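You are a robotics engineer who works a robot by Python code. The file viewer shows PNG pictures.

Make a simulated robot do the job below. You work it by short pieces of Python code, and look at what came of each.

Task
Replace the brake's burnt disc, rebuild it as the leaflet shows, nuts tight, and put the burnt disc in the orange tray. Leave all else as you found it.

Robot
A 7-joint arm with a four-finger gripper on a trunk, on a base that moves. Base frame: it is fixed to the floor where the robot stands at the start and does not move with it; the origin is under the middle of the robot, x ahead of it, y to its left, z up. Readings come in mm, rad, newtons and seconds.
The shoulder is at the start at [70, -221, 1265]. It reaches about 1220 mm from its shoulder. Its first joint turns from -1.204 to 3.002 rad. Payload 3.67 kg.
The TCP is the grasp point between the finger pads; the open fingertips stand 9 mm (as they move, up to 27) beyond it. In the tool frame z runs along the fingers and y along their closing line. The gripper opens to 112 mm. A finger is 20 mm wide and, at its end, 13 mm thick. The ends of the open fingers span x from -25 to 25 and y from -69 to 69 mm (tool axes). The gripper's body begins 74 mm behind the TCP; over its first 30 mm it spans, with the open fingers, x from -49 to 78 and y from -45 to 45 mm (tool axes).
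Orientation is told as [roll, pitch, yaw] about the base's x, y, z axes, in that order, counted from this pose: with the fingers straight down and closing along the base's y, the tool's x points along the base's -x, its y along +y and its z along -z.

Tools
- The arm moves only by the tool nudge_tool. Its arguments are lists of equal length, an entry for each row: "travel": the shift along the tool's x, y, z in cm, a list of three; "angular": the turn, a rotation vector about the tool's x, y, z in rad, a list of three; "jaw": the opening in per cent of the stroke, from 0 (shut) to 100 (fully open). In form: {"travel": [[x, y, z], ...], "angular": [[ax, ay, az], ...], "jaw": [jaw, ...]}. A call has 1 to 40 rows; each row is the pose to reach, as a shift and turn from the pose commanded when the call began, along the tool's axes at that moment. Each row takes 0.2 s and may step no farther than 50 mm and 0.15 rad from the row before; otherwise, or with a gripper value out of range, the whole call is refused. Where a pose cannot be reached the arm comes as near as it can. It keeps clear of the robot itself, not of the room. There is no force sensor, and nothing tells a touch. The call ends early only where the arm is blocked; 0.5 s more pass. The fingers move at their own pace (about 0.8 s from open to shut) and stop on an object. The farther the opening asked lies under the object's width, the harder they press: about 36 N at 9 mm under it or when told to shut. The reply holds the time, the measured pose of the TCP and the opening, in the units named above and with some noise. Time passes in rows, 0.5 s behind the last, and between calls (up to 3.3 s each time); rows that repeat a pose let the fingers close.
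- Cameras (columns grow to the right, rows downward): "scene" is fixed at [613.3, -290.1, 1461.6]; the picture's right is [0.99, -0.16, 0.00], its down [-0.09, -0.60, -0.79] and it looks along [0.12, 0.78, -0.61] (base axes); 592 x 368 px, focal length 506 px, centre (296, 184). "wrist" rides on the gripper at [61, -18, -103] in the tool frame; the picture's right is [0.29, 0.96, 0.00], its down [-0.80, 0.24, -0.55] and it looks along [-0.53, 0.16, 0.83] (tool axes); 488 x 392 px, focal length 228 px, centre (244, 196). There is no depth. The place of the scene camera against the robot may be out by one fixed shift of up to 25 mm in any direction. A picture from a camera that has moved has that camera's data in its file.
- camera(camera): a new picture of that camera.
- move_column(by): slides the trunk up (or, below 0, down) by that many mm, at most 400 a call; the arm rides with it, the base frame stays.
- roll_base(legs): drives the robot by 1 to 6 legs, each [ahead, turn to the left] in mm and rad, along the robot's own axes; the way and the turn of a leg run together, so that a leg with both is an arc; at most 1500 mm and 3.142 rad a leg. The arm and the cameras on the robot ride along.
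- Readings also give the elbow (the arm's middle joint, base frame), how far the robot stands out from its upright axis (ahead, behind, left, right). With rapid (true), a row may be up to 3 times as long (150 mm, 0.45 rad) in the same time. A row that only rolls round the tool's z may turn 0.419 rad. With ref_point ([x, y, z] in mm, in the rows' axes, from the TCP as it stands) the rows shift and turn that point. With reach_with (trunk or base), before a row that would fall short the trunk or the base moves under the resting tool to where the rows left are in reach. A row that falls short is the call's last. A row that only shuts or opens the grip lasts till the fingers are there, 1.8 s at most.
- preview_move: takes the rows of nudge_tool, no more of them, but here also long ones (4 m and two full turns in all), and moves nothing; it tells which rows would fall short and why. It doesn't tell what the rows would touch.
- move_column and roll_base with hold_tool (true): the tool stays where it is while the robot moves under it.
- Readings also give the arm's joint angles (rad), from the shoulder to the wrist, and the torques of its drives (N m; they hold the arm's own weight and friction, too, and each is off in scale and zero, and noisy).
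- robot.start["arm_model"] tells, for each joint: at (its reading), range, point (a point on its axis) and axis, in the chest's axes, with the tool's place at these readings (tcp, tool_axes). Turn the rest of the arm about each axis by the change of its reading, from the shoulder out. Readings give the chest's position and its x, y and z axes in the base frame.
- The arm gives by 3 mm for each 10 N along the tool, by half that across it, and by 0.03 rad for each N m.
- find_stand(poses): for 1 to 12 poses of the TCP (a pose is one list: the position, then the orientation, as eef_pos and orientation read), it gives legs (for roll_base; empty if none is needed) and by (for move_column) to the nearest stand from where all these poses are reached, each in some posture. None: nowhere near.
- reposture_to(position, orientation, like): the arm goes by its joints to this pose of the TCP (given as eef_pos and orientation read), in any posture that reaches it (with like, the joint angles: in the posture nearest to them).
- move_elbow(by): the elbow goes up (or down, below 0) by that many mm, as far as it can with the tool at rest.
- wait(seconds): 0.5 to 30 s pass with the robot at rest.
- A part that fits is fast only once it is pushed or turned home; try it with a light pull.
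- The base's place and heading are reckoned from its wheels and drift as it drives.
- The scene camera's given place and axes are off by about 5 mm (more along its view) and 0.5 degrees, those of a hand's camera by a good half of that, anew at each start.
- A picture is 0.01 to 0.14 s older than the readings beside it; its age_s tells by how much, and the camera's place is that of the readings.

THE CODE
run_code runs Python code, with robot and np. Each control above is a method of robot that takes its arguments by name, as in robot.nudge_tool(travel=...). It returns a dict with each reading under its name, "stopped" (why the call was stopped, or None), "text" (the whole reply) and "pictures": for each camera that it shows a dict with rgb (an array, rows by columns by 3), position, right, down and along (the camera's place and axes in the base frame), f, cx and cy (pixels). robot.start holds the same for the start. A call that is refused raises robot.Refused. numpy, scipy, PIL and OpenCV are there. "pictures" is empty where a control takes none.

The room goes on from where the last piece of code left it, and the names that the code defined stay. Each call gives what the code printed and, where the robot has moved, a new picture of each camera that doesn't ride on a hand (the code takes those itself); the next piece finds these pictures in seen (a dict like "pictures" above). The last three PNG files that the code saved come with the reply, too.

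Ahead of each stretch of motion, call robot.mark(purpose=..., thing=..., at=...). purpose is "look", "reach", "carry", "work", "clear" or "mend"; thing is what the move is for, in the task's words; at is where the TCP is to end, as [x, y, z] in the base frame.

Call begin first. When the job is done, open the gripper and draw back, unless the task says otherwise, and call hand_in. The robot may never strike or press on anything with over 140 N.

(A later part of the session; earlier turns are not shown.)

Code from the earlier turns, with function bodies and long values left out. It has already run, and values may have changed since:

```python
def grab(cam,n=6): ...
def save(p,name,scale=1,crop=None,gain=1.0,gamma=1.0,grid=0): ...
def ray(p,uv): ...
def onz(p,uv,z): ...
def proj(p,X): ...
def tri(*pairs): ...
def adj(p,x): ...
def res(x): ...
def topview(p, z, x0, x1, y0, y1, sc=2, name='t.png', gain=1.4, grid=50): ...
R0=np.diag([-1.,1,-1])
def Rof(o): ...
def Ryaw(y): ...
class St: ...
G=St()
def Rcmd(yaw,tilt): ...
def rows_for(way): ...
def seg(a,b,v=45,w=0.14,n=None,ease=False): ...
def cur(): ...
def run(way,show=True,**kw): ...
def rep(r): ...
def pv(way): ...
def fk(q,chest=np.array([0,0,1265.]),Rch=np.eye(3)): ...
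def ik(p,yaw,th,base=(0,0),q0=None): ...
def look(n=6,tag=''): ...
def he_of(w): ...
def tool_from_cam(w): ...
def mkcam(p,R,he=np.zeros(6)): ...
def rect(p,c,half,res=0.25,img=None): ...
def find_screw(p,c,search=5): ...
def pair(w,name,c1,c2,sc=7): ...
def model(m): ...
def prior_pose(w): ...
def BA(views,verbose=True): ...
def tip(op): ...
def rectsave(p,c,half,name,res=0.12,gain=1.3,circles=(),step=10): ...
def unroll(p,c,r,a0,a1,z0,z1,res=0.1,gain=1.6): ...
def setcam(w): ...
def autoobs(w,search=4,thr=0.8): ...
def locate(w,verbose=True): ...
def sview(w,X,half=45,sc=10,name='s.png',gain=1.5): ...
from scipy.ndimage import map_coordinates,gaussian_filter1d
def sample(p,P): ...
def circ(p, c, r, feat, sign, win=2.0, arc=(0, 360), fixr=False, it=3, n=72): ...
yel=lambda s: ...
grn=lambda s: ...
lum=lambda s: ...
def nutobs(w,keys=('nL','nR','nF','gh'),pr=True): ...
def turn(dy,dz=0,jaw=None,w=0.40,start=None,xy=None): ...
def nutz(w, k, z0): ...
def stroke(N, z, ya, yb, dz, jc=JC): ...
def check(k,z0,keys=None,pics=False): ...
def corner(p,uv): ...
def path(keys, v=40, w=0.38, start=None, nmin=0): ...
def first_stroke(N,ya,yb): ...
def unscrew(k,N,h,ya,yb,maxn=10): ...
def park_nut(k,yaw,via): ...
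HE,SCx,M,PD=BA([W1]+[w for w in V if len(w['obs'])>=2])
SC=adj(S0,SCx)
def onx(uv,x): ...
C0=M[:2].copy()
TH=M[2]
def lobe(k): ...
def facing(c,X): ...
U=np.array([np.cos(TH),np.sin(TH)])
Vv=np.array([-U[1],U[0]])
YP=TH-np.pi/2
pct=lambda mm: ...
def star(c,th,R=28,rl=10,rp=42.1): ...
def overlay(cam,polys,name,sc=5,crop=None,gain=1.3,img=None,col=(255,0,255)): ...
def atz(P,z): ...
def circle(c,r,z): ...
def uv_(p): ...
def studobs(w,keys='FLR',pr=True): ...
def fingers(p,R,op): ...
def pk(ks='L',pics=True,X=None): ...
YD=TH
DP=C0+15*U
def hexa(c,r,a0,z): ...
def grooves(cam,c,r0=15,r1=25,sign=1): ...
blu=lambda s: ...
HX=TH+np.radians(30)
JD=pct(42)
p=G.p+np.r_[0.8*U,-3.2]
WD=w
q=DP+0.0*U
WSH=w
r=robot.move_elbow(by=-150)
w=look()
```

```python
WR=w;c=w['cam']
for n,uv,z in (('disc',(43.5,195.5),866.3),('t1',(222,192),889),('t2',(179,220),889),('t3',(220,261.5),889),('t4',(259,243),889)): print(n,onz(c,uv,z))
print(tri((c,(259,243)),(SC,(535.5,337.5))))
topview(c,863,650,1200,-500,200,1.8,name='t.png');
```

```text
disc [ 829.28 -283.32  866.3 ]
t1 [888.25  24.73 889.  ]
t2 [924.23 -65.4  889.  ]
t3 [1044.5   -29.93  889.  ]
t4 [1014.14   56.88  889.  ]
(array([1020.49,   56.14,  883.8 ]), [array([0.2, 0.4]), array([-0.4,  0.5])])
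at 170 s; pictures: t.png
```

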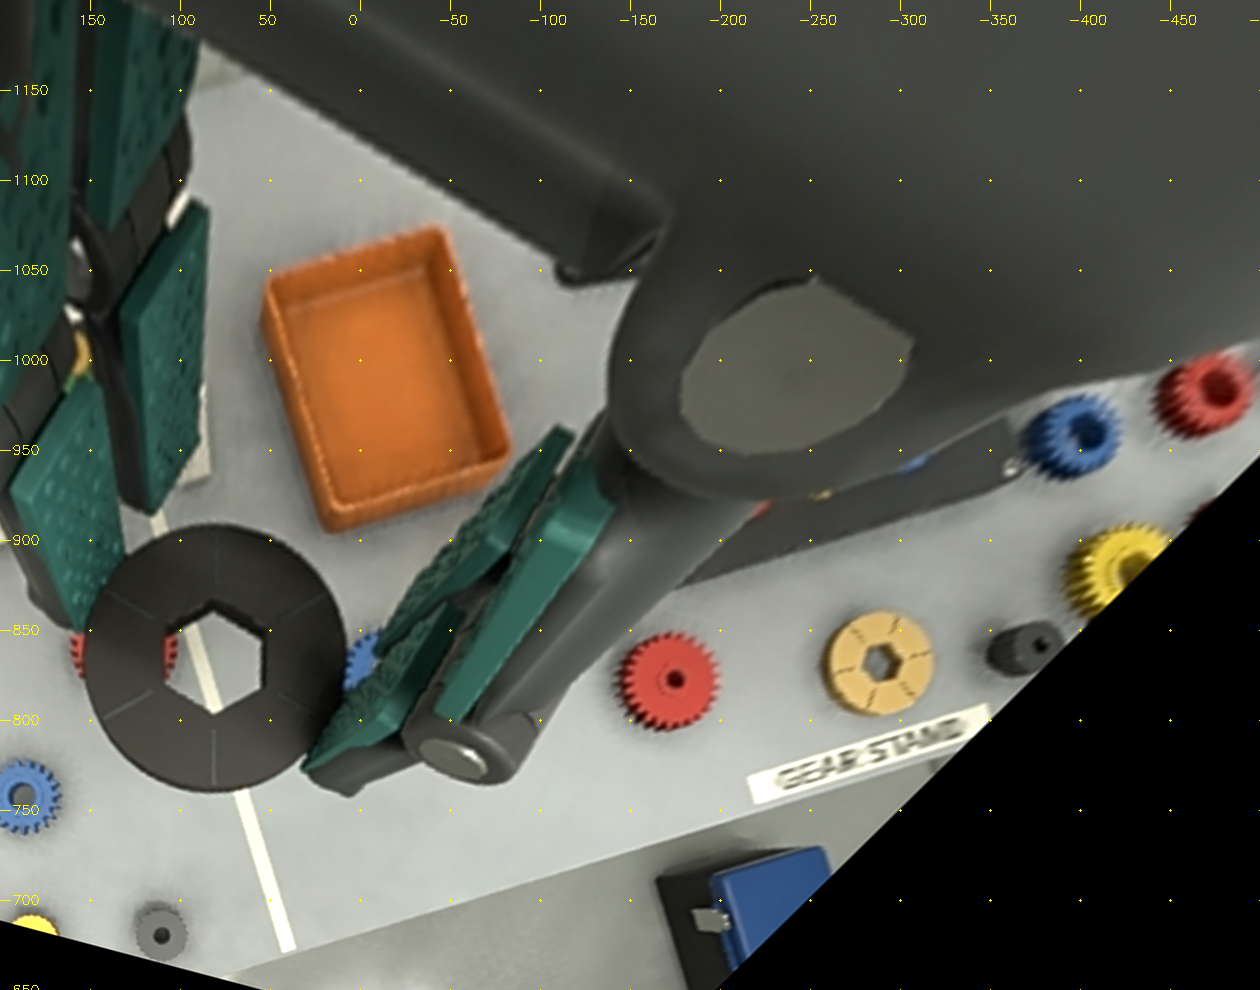

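```python
TRC=np.array([968.,-6]);TP=TRC-9*Vv
robot.mark(purpose='carry',thing='burnt disc',at=[*TP,890])
run(path([((880,10,1050),-0.95,JD),((*TP,965),YP,JD)],v=38,w=0.13))
w=look();locate(w);print(G.last['elbow']);save(w,'w.png',2.5,gain=1.3,grid=20);WT=w
topview(w['cam'],884,860,1100,-130,110,4,name='t.png',grid=20);
```

```text
t172.8 pos [968.4, -13.8, 967.4] err [-2.26  0.8   2.4 ] rp [0.001, -0.003] yaw -1.271 dyaw 0.003 open 56.2 
    q [1.859, 1.155, 1.021, 1.471, -1.424, -1.302, 2.183] tq [39.36, -10.83, 16.9, -1.99, -0.11, -0.15, -0.08]
tool [968.69 -13.72 967.38] -cmd [-1.96  0.88  2.38] rot [-1.63 -1.34  4.51] [] chi 0.0
[656.7, -359.3, 1312.2]
at 173 s; pictures: scene, w.png, t.png
```

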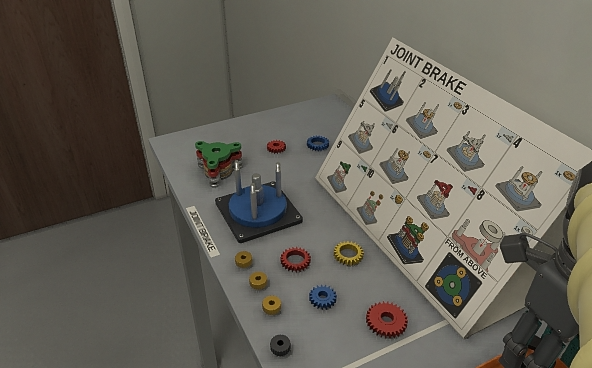

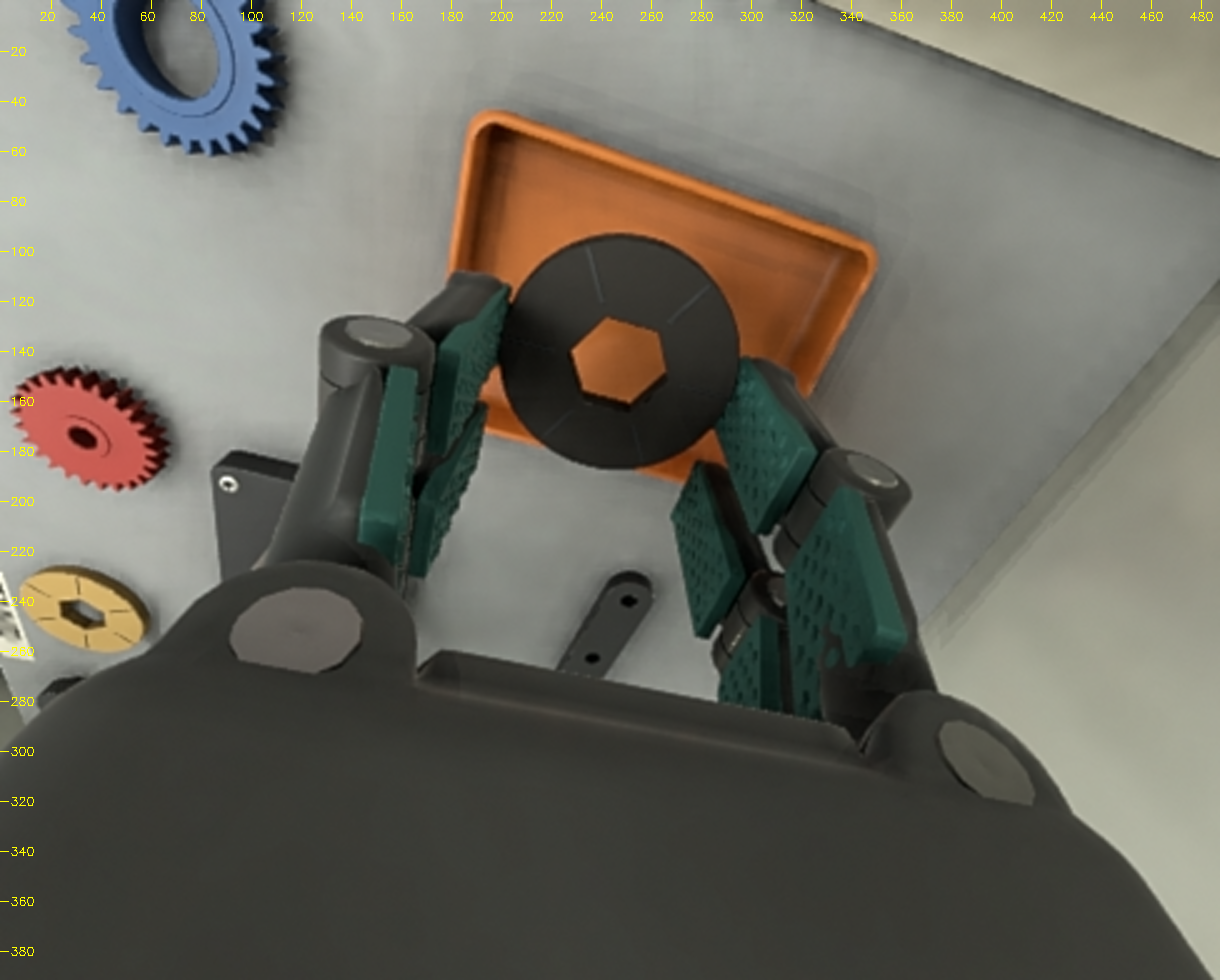

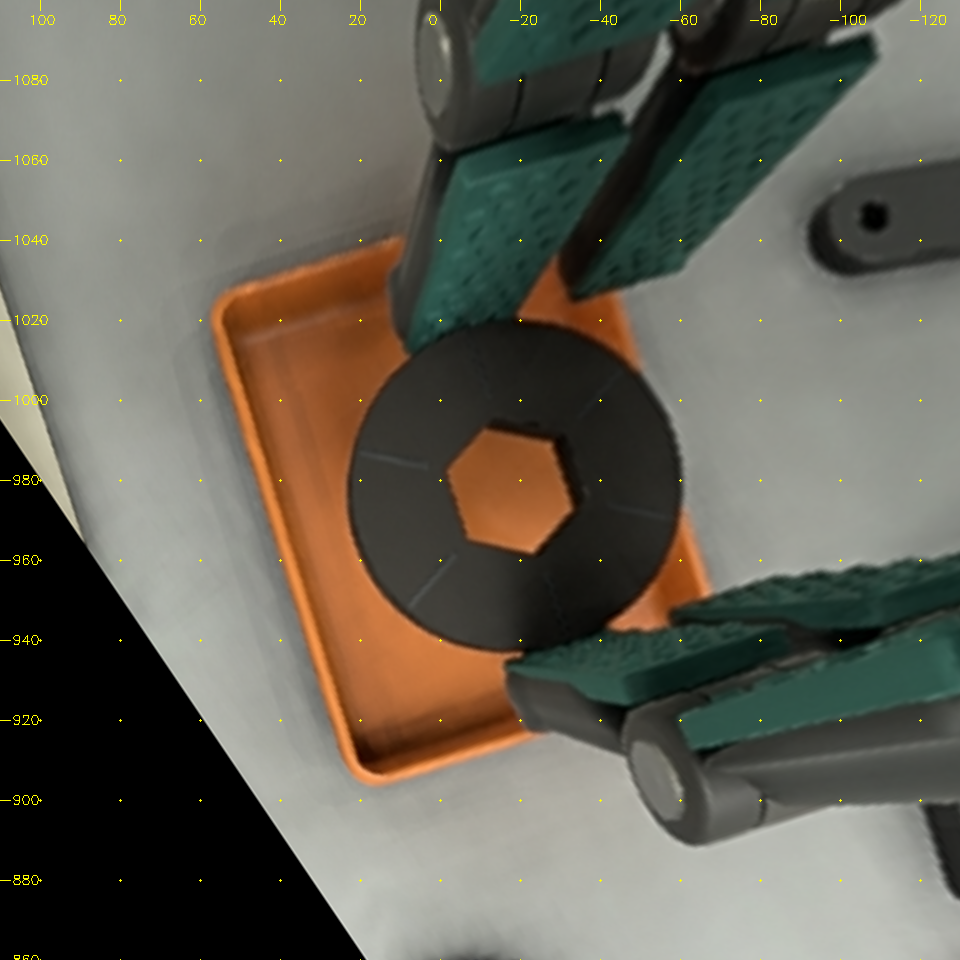

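```python
TP=932*U-305*Vv+np.array([1,-0.5]);print(TP)
run(path([((*TP,925),YP,JD),((*TP,895),YP,JD)],v=22)+[((*TP,890),YP,JD),((*TP,888.6),YP,JD)])
w=look();locate(w)
robot.mark(purpose='clear',thing='burnt disc',at=[*TP,990])
run([((*TP,888.6),YP,pct(54)),((*TP,888.6),YP,pct(60)),((*TP,890),YP,pct(66)),((*TP,905),YP,pct(68)),((*TP,935),YP,pct(68))],show=False)
w=look();locate(w);save(w,'w1.png',2,gain=1.3)
robot.mark(purpose='reach',thing='new disc',at=[843,-279,886])
run(path([((TP[0]-10,TP[1]-10,1000),YP+0.1,pct(68)),((880,-170,1040),-0.7,pct(70)),((835,-275,1010),-0.25,pct(70))],v=42,w=0.13))
w=look();locate(w);print(G.last['elbow']);save(w,'w.png',2.5,gain=1.3,grid=20);
```

```text
[981.5  -16.97]
t174.5 pos [979.5, -17.4, 890.5] err [-2.   -0.43  1.9 ] rp [0.001, -0.003] yaw -1.271 dyaw 0.003 open 56.2 
    q [1.738, 1.115, 1.009, 1.398, -1.421, -1.182, 2.152] tq [41.05, -4.5, 15.65, -1.75, -0.07, -0.05, -0.1]
tool [979.24 -16.81 890.18] -cmd [-2.26  0.17  1.58] rot [-1.72 -1.19  3.85] [] chi 0.0
tool [980.73 -15.67 936.98] -cmd [-0.77  1.3   1.98] rot [ 1.78  0.7  -3.36] [] chi 0.0
t179.8 pos [834.0, -271.6, 1010.9] err [-1.   3.4  0.9] rp [-0.003, -0.006] yaw -0.250 dyaw 0.002 open 70.2 
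    q [2.07, 1.766, 1.105, 1.897, -1.672, -1.625, 1.052] tq [14.58, -21.35, 17.26, 3.21, -0.1, -0.06, -0.08]
tool [ 833.25 -271.33 1011.75] -cmd [-1.75  3.67  1.75] rot [-3.69 -4.22  1.03] [] chi 0.0
[462.0, -576.8, 1223.0]
at 180 s; pictures: scene, w1.png, w.png
```

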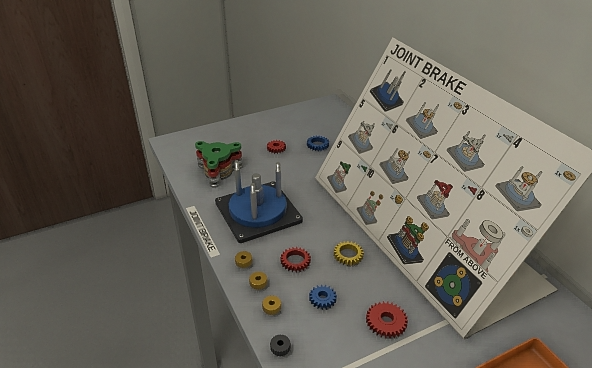

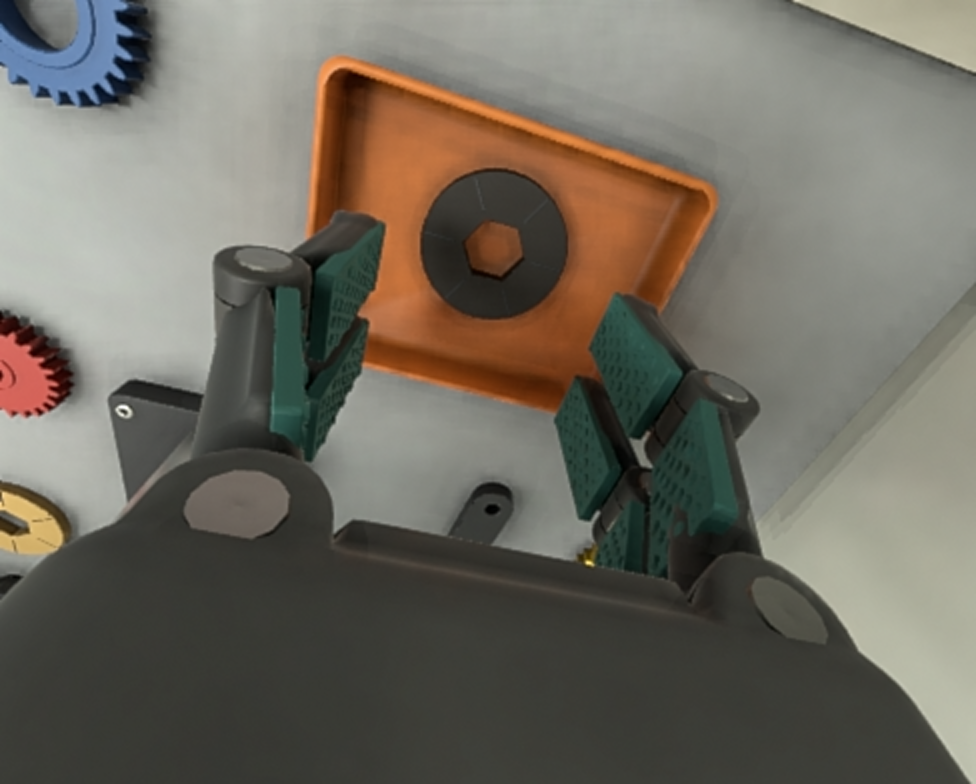

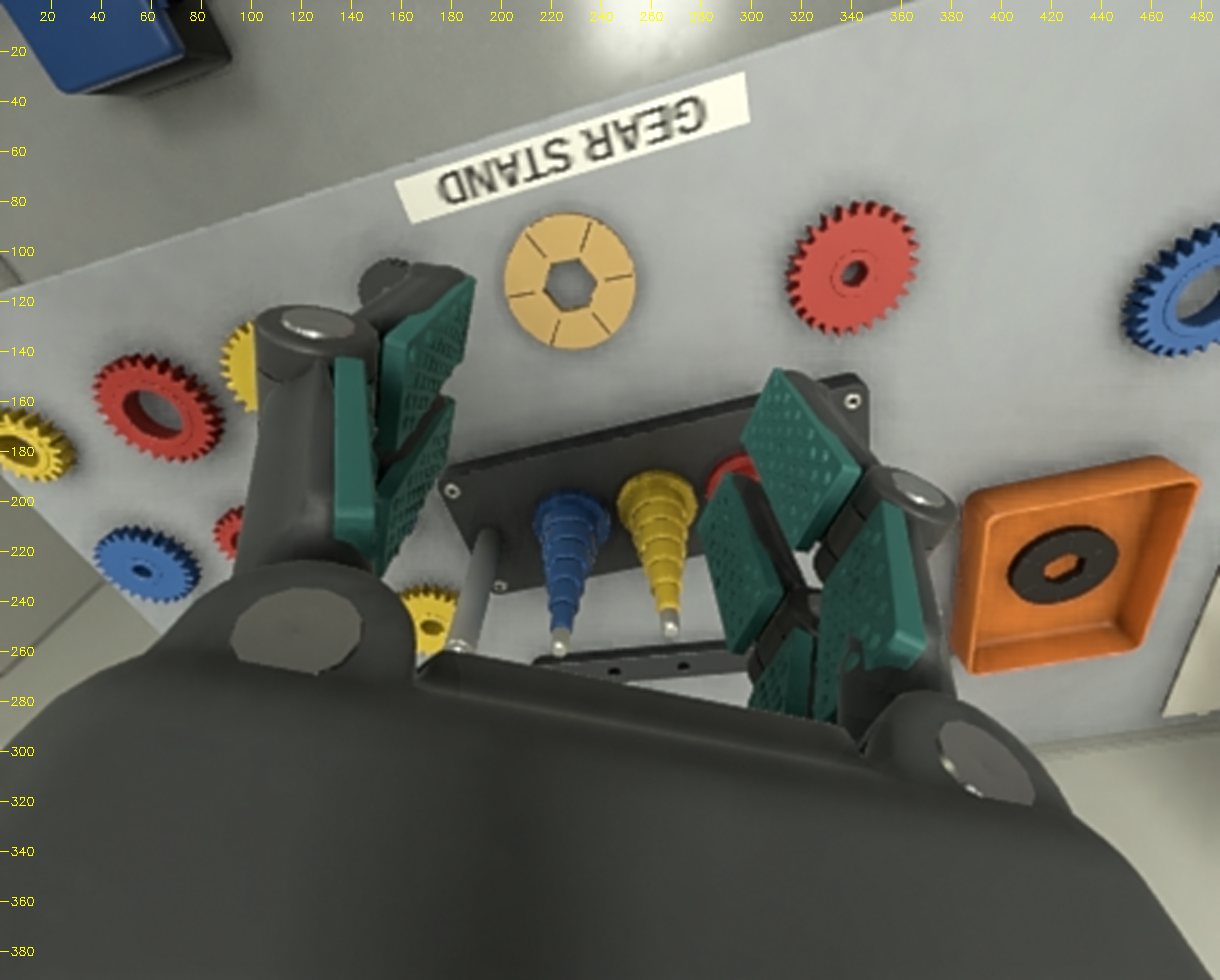

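```python
c=w['cam'];WN=w
tan=lambda s:s[...,0]-s[...,2]
a=circ(c,onz(c,(227.5,112.5),866.3),28,tan,-1,win=3);print(a);ND=a[0]
print(grooves(c,ND,sign=-1))
for n,b,t in (('blue',(228,209),(224,259.5)),('yellow',(262.5,201),(268,251.5)),('post',(195,215),(183,262))):
    B=onz(c,b,872);o,d=ray(c,t);s=((B-o)[:2]@d[:2])/(d[:2]@d[:2]);T=o+s*d;print(n,B,T,'rel',(T-ND)[:2]@U,(T-ND)[:2]@Vv)
print('knob',onz(c,(155,116),875),'gear',onz(c,(341,108),870))
print(tri((c,(227.5,113)),(WT['cam'],(33,245)),(WR['cam'],(42.8,196))))
rectsave(c,ND,36,'a.png',res=0.08,circles=[(ND[0],ND[1],28)],gain=1.1);
```

```text
(array([ 831.65, -286.95,  866.3 ]), np.float64(27.931879886544124), 0.9722222222222222)
(np.float64(43.0), [(41.5, 23.5), (41.5, 25.0), (42.0, 27.7), (43.0, 24.0), (43.0, 24.1), (42.5, 21.3)])
blue [ 953.49 -286.17  872.  ] [ 953.59 -284.82  958.11] rel 117.13974285922585 -33.939505842259784
yellow [ 938.35 -241.11  872.  ] [ 938.36 -241.17  959.39] rel 115.46184778619036 12.256555816557057
post [ 965.81 -331.23  872.  ] [ 966.36 -329.37  952.35] rel 116.19748334272543 -80.27365335658386
knob [ 834.54 -361.93  875.  ] gear [ 819.39 -170.11  870.  ]
(array([ 830.7 , -287.62,  864.24]), [array([ 0. , -0.2]), array([0. , 0.1]), array([0.1, 0. ])])
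at 180 s; pictures: a.png
```

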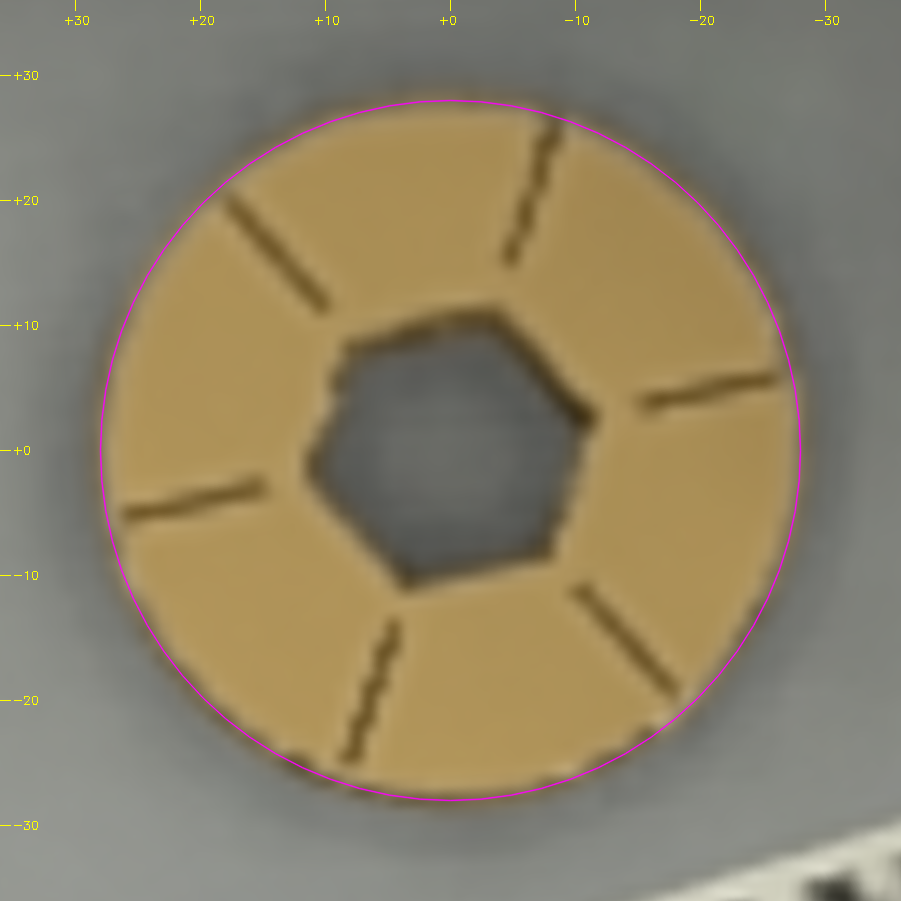

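```python
YN=np.radians(42.25-30);eN=np.array([np.cos(YN),np.sin(YN)])
ND=np.array([831.4,-287.1,866.3]);NP=ND[:2]+15*eN
run(path([((NP[0]-1,NP[1]+1,945),YN-0.04,pct(68)),((*NP,897),YN,pct(68))],v=26,w=0.13))
w=look();locate(w);save(w,'w.png',2.5,gain=1.3,grid=20)
a=circ(w['cam'],ND,28,tan,-1,win=3);print(a,grooves(w['cam'],a[0],sign=-1))
print(tri((w['cam'],proj(w['cam'],a[0])),(WN['cam'],proj(WN['cam'],[831.65,-286.95,866.3]))))
```

```text
t182.4 pos [844.3, -284.8, 897.9] err [-1.76 -0.88  0.9 ] rp [-0.004, -0.003] yaw 0.214 dyaw 0.004 open 68.3 
    q [1.981, 1.735, 0.949, 1.819, -1.709, -1.379, 0.555] tq [15.12, -18.44, 16.87, 2.32, -0.15, -0.25, -0.04]
tool [ 845.1  -284.07  898.17] -cmd [-0.96 -0.15  1.17] rot [-2.75 -3.84  3.55] [] chi 0.0
(array([ 832.1 , -287.14,  866.3 ]), np.float64(27.799576136035324), 0.9722222222222222) (np.float64(42.0), [(42.0, 31.6), (41.0, 34.2), (41.5, 40.8), (42.5, 40.2), (43.0, 32.8), (43.0, 32.4)])
(array([ 831.95, -287.03,  866.03]), [array([ 0.3, -0.3]), array([-0.1,  0.2])])
at 182 s; pictures: scene, w.png
```

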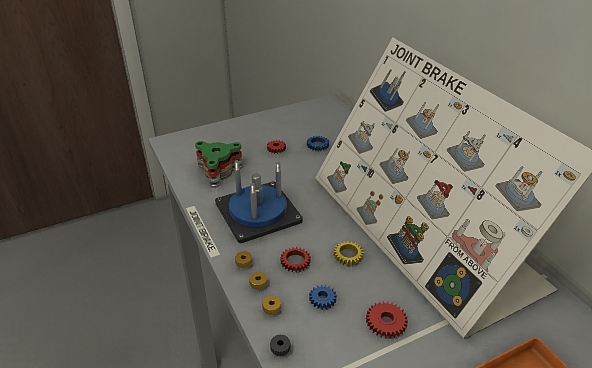

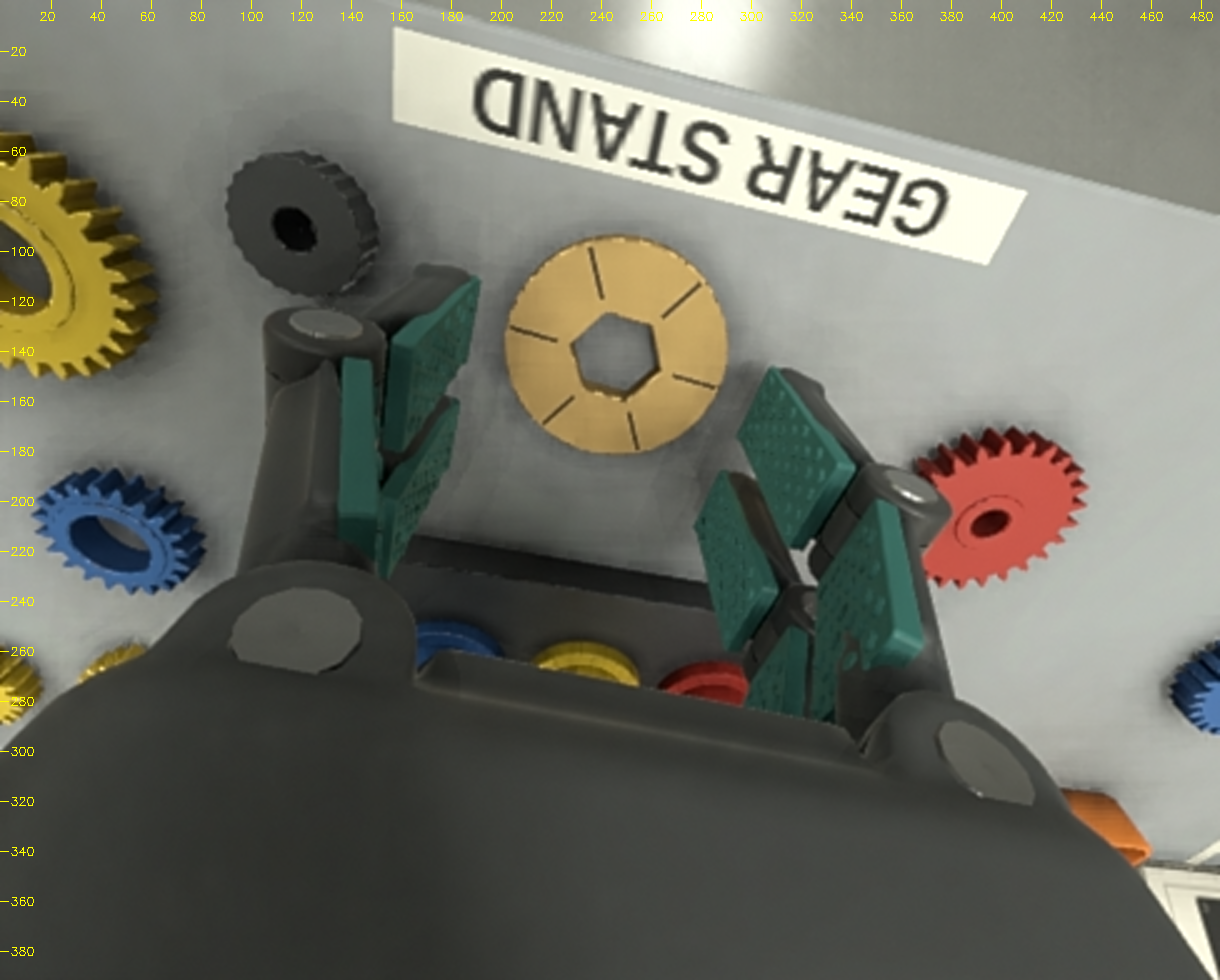

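```python
p=G.p+np.r_[1.7*eN+np.array([0,-0.2]),-12.0]
run([(p+[0,0,5],YN,pct(67)),(p,YN,pct(64)),(p,YN,pct(60)),(p,YN,JD)])
w=look();locate(w);WNG=w
robot.mark(purpose='carry',thing='new disc',at=[*DP,910])
def inhand(w,zt,feat=tan,sign=-1,gs=-1):
    # disc pose in the tool frame; returned in a frame with the tool at yaw 0 (x=-tool x, z up)
    c=mkcam(np.zeros(3),R0,HE);c['rgb']=w['rgb']
    a=circ(c,(-15,0,-zt),27.8,feat,sign,win=3,arc=(-60,60));b=circ(c,(-15,0,-zt),27.8,feat,sign,win=3)
    g=grooves(c,b[0],sign=gs);return a,b,g,c
print(inhand(w,19.9)[:3])
way=[(p+[0,0,6],YN,JD),(p+[0,0,25],YN,JD)]
way+=path([((p[0]-25,p[1]+10,990),YN,JD),((740,0,1030),YN+0.04,JD),((*DP,1030),YD,JD)],start=way[-1],v=42)
print(np.array([x[0] for x in way]))
run(way)
w=pk('LR',X=(*C0,960));print(G.last['elbow']);print(inhand(w,19.9)[:3]);print(inhand(WSH,20.0,lum,1,1)[:3])
```

```text
t184.1 pos [846.9, -283.8, 887.8] err [-0.82 -0.04  2.8 ] rp [-0.004, -0.003] yaw 0.214 dyaw 0.004 open 55.8 
    q [1.972, 1.723, 0.927, 1.799, -1.703, -1.344, 0.548] tq [14.18, -17.19, 16.35, 2.39, 0.08, -0.12, -0.14]
tool [ 846.26 -283.61  887.66] -cmd [-1.46  0.14  2.66] rot [-3.01 -3.78  3.17] [] chi 0.0
((array([-15.  ,  -0.11, -19.9 ]), np.float64(27.653387198853874), 1.0), (array([-15.12,  -0.27, -19.9 ]), np.float64(27.739527693759047), 0.9722222222222222), (np.float64(30.0), [(29.5, 30.8), (29.0, 31.1), (29.5, 41.0), (30.5, 41.7), (31.0, 31.9), (30.5, 32.8)]))
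[[ 847.72 -283.76  891.  ]
 [ 847.72 -283.76  910.  ]
 [ 841.89 -283.04  932.98]
 [ 830.28 -278.27  974.92]
 [ 818.74 -270.37  993.66]
 [ 806.49 -250.99 1003.32]
 [ 793.71 -219.93 1011.47]
 [ 780.93 -180.4  1018.13]
 [ 768.67 -135.6  1023.3 ]
 [ 757.46  -88.72 1026.99]
 [ 747.81  -42.96 1029.22]
 [ 740.25   -1.51 1030.  ]
 [ 734.03   36.49 1030.  ]
 [ 727.92   74.66 1030.  ]
 [ 722.04  113.01 1030.  ]
 [ 716.49  151.55 1030.  ]
 [ 711.4   190.28 1030.  ]
 [ 706.86  229.2  1030.  ]
 [ 703.    268.32 1030.  ]
 [ 699.93  307.64 1030.  ]
 [ 697.76  347.17 1030.  ]
 [ 696.6   386.91 1030.  ]
 [ 696.44  406.86 1030.  ]]
t189.8 pos [696.8, 405.4, 1028.8] err [ 0.36 -1.46 -1.2 ] rp [0.001, 0.0] yaw 0.299 dyaw -0.004 open 55.8 
    q [1.815, 0.567, 1.192, 1.63, -1.374, -1.319, 1.354] tq [51.96, -1.38, 16.88, -2.79, -0.12, -0.31, -0.12]
tool [ 695.38  406.63 1029.22] -cmd [-1.05 -0.23 -0.78] rot [ 1.91 -1.07 -2.57] ['s0', 's1', 'tL', 'tR'] chi 17.7
   uvz [  13.93    0.09 1029.22]
[695.7, -57.4, 1363.8]
((array([-14.65,  -0.15, -19.9 ]), np.float64(27.220435560848582), 1.0), (array([-15.26,  -0.52, -19.9 ]), np.float64(27.826726062459812), 0.6388888888888888), (np.float64(29.5), [(30.0, 30.4), (28.5, 30.4), (28.5, 39.4), (30.0, 39.8), (31.5, 26.7), (31.5, 27.5)]))
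((array([-15.39,  -0.1 , -20.  ]), np.float64(27.647459714225423), 1.0), (array([-15.71,  -0.27, -20.  ]), np.float64(27.905332389949592), 0.75), (np.float64(30.0), [(30.0, 5.5), (29.0, 5.2), (29.5, 7.8), (31.0, 9.4), (32.0, 7.4), (32.0, 5.2)]))
at 190 s; pictures: scene, w.png, s.png
```

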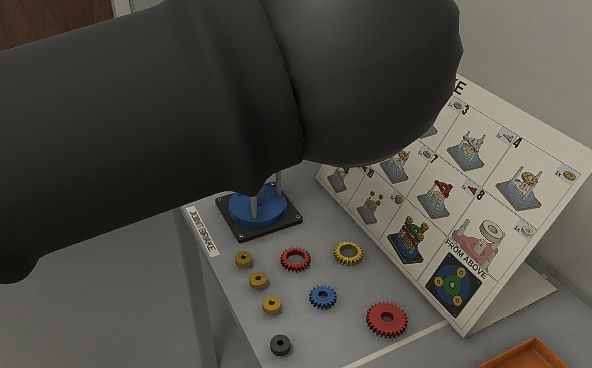

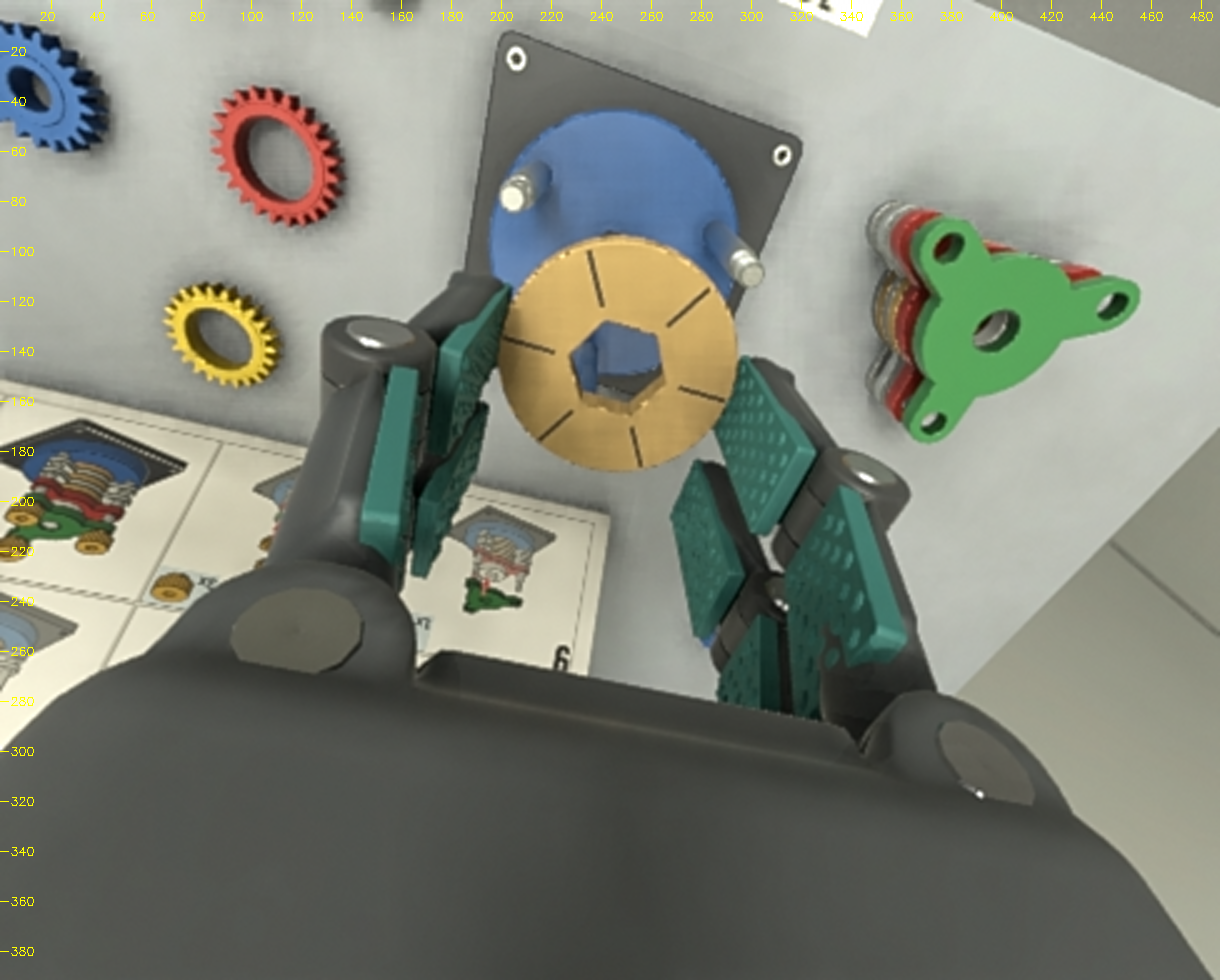

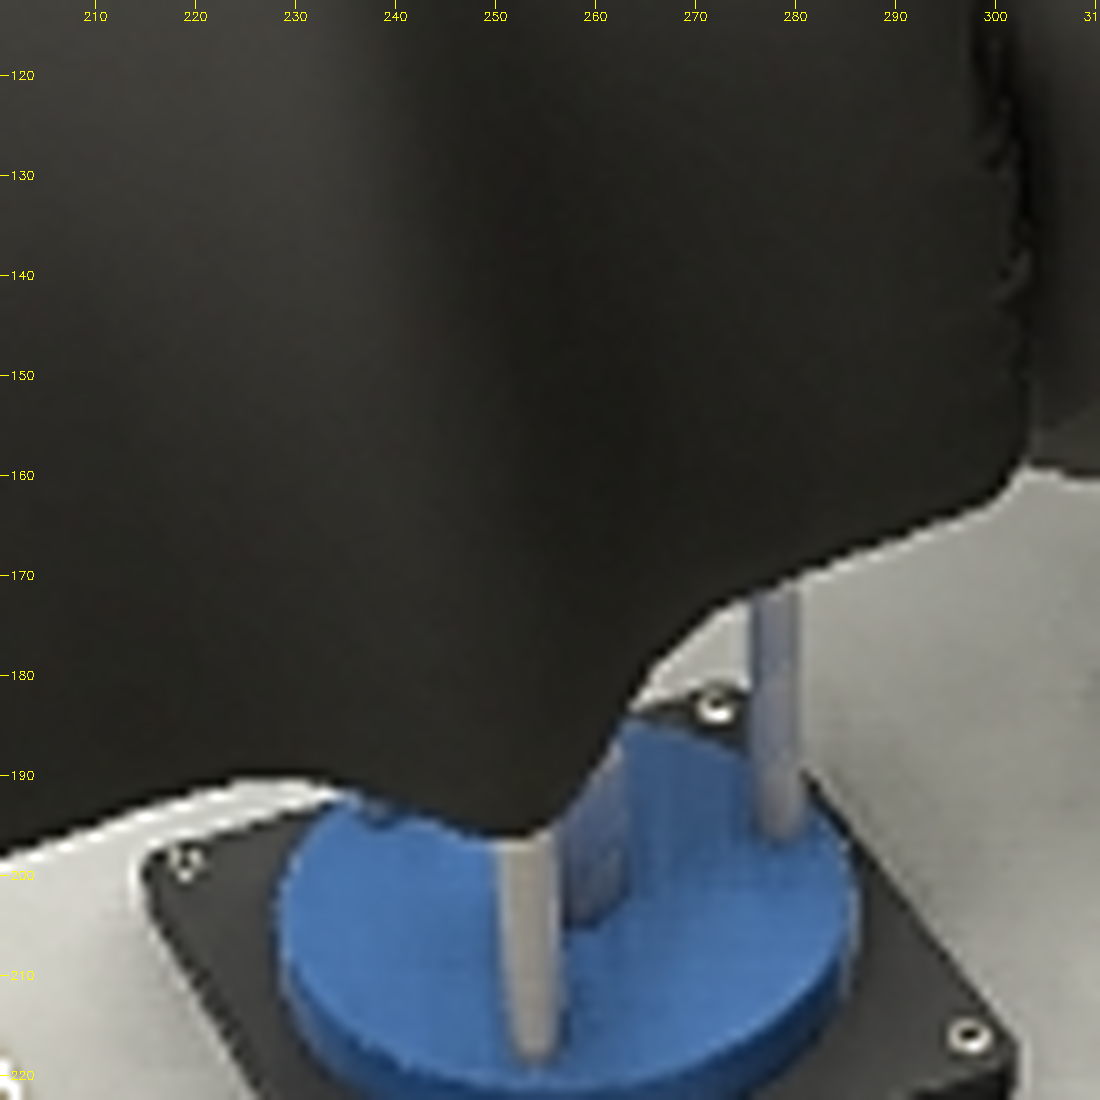

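```python
q=C0+15.7*U-0.3*Vv
run(path([((*q,985),YD+0.002,JD),((*q,951),YD+0.002,JD)],v=18))
w=pk('LR',X=(*C0,920))
def hexshaft(w):
    return overlay(w['cam'],[hexa(C0,11.5,HX,915),circle(C0,8,941)],'a.png',12,(205,105,290,185),gain=1.5)
hexshaft(w);print(inhand(w,20.5)[1:3])
```

```text
t191.5 pos [696.1, 406.9, 951.8] err [-1.09  0.12  0.8 ] rp [-0.001, 0.0] yaw 0.301 dyaw -0.006 open 55.8 
    q [1.735, 0.552, 1.154, 1.611, -1.438, -1.237, 1.365] tq [51.88, -0.4, 16.45, -1.55, -0.26, -0.02, -0.03]
tool [696.24 407.05 951.7 ] -cmd [-0.96  0.27  0.7 ] rot [ 0.57 -1.34 -5.24] ['s0', 's1', 'tR'] chi 9.0
   uvz [ 14.87   0.24 951.7 ]
((array([-14.97,  -0.28, -20.5 ]), np.float64(27.880331551750096), 0.6111111111111112), (np.float64(29.5), [(29.5, 23.9), (28.5, 25.2), (29.0, 34.2), (30.5, 34.3), (31.5, 23.3), (31.0, 22.2)]))
at 191 s; pictures: scene, w.png, s.png, a.png
```

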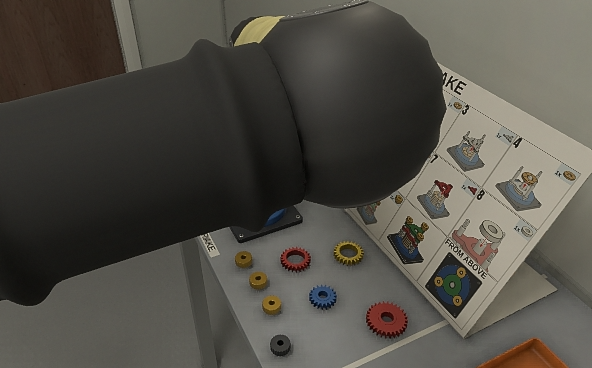

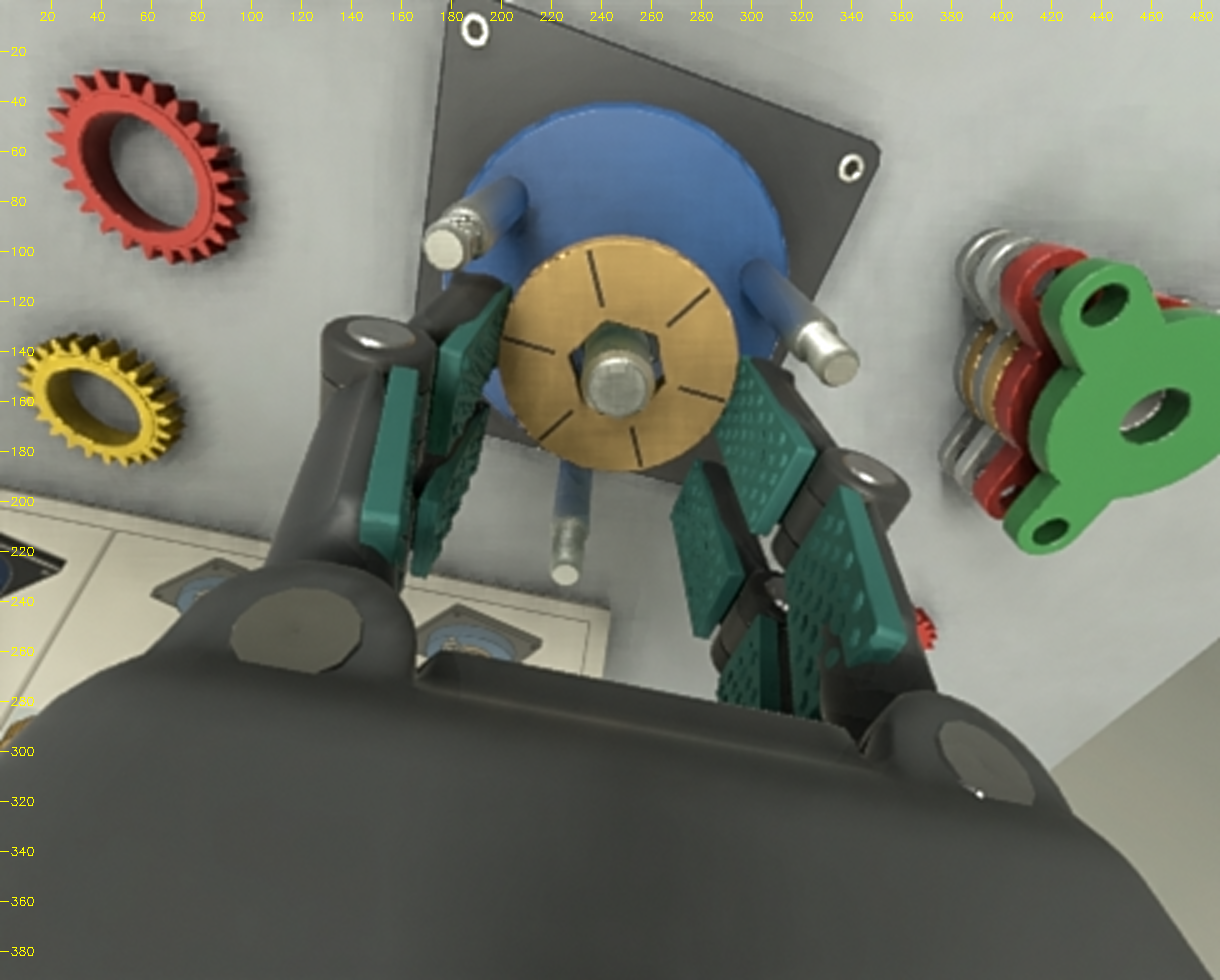

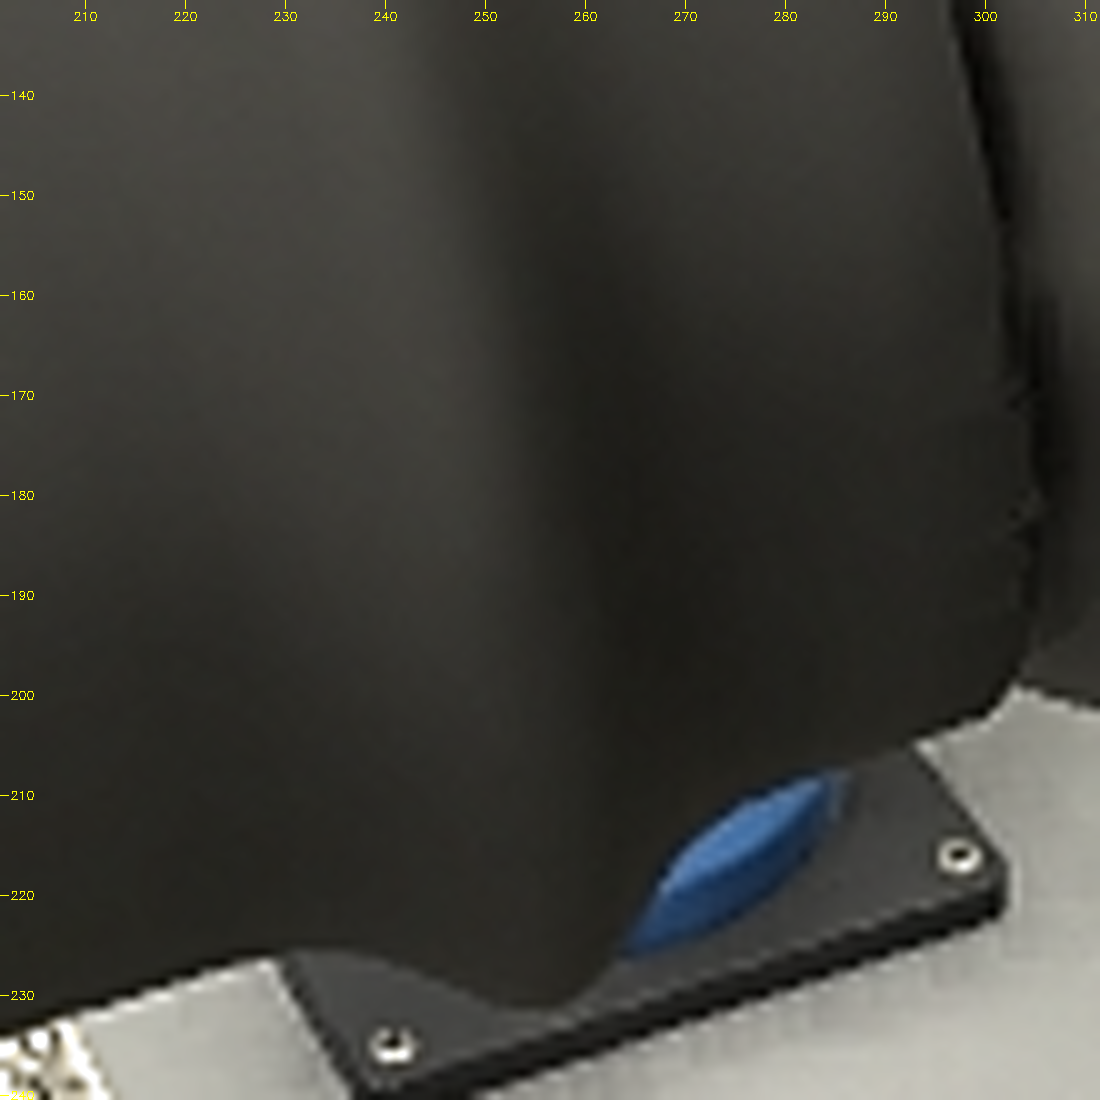

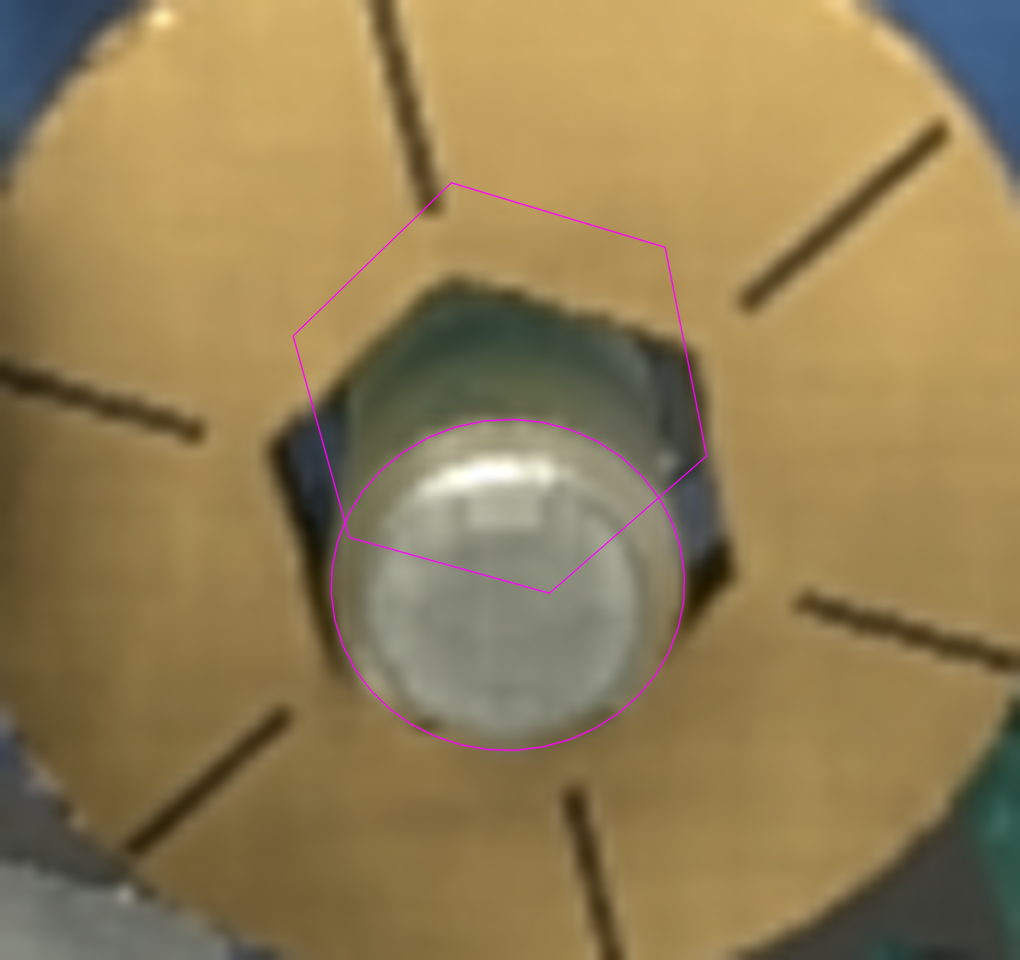

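```python
q=q-0.4*Vv;y=YD+0.008
run([((*q,z),y,JD) for z in (948,945,942,939,936)])
w=pk('LR',pics=False);hexshaft(w);print(inhand(w,20.5)[1:3])
```

```text
t192.7 pos [695.8, 406.8, 936.0] err [-1.51  0.4   0.  ] rp [0.003, 0.003] yaw 0.307 dyaw -0.000 open 55.8 
    q [1.723, 0.546, 1.141, 1.606, -1.445, -1.218, 1.356] tq [51.5, -0.21, 16.01, -2.59, -0.49, -0.16, 0.02]
tool [696.15 406.56 936.9 ] -cmd [-1.16  0.16  0.9 ] rot [ 2.65  1.44 -1.55] ['s0', 's1', 'tR'] chi 10.2
   uvz [ 14.64  -0.2  936.9 ]
((array([-14.95,  -0.28, -20.5 ]), np.float64(27.905448606121052), 0.7638888888888888), (np.float64(29.5), [(29.5, 3.4), (28.5, 24.1), (29.0, 33.7), (30.5, 34.1), (31.5, 22.1), (31.0, 21.2)]))
at 193 s; pictures: scene, a.png
```

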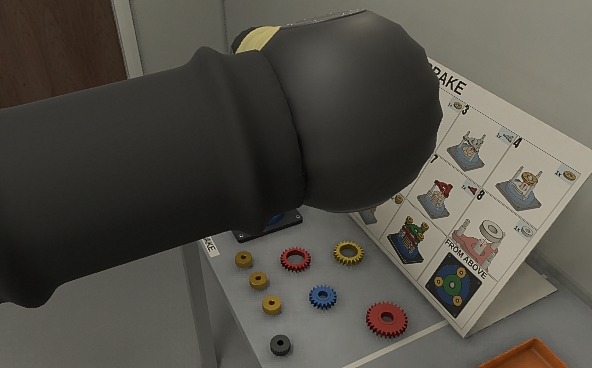

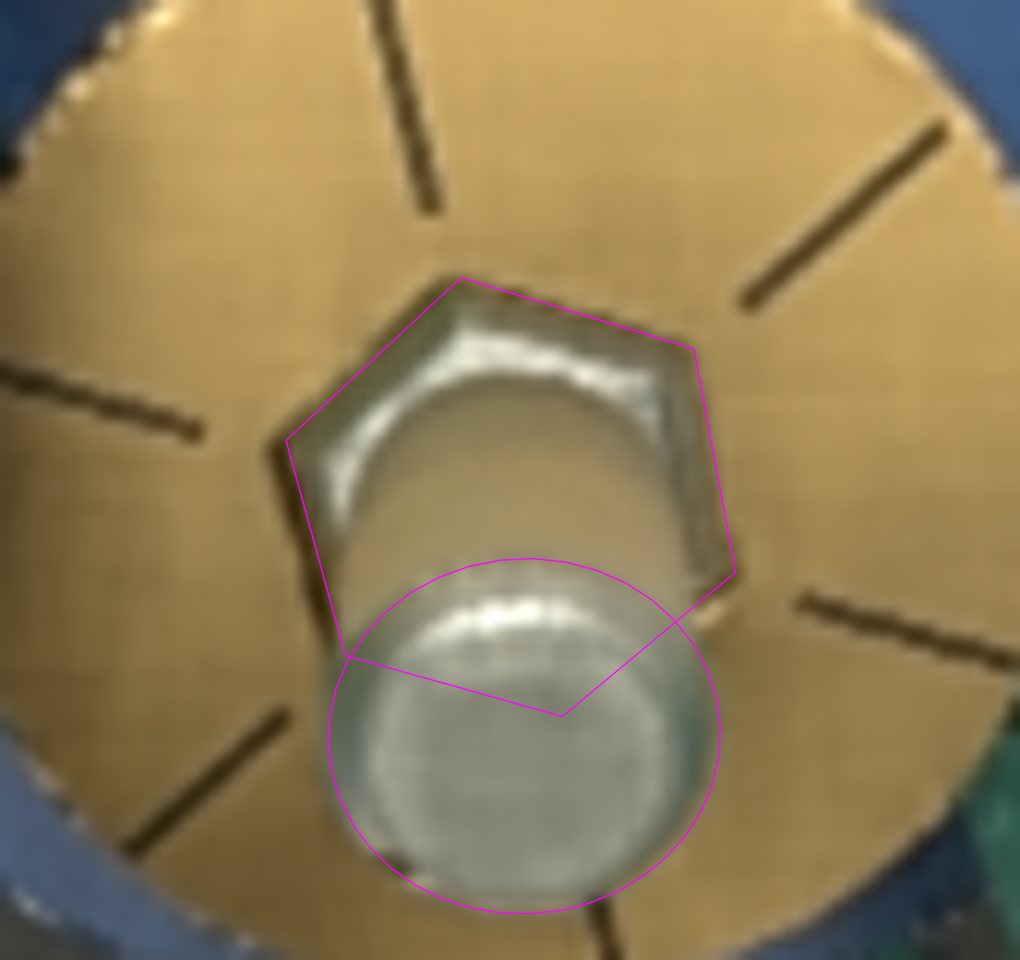

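```python
q=q+0.2*U
run([((*q,z),y,JD) for z in (931,924,917,912,909.6,908.6)])
w=pk('LR',pics=False);print(inhand(w,20.5)[1:3])
robot.mark(purpose='clear',thing='new disc',at=[*q,990])
p=G.p.copy()
run([(p,y,pct(52)),(p,y,pct(59)),(p+[0,0,1],y,pct(66)),(p+[0,0,10],y,pct(68)),(p+[0,0,35],y,pct(68)),(p+[0,0,65],y,pct(68)),(p+[0,0,85],y,pct(68))],show=False)
w=pk('FLR',pics=False)
a=circ(w['cam'],(*C0,890.3),28,tan,-1,arc=(-70,110));print(a,grooves(w['cam'],(*C0,890.3),sign=-1))
overlay(w['cam'],[hexa(C0,12.1,HX,890.3),hexa(C0,11.5,HX,914),circle(C0,28,890.3),circle(C0,28,883.3)],'a.png',12,(205,65,290,150),gain=1.3);
```

```text
t194.1 pos [695.8, 406.7, 910.8] err [-1.7   0.25  2.2 ] rp [-0.001, 0.001] yaw 0.307 dyaw -0.002 open 55.8 
    q [1.684, 0.539, 1.136, 1.592, -1.473, -1.196, 1.36] tq [48.61, 1.07, 13.25, -1.74, -0.32, -0.29, -0.11]
tool [695.92 406.38 911.19] -cmd [-1.58 -0.08  2.59] rot [ 0.49  0.39 -3.41] ['s0', 'tR'] chi 4.9
   uvz [ 14.37  -0.31 911.19]
((array([-15.  ,  -0.35, -20.5 ]), np.float64(27.889445439513306), 0.6944444444444444), (np.float64(29.5), [(33.5, 0.2), (28.5, 21.5), (29.0, 29.5), (30.5, 31.0), (31.5, 16.9), (31.0, 17.7)]))
tool [695.42 404.73 993.9 ] -cmd [-2.08 -1.72  0.3 ] rot [ 2.06 -0.41 -2.96] ['s0', 's1', 's3', 'tF', 'tR'] chi 9.4
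   uvz [ 13.41  -1.73 993.9 ]
(array([682.28, 402.16, 890.3 ]), np.float64(27.955524880310012), 1.0) (np.float64(48.0), [(44.0, 0.5), (47.0, 25.1), (48.0, 26.5), (48.5, 24.8), (48.0, 22.1), (47.0, 23.0)])
at 196 s; pictures: scene, a.png
```

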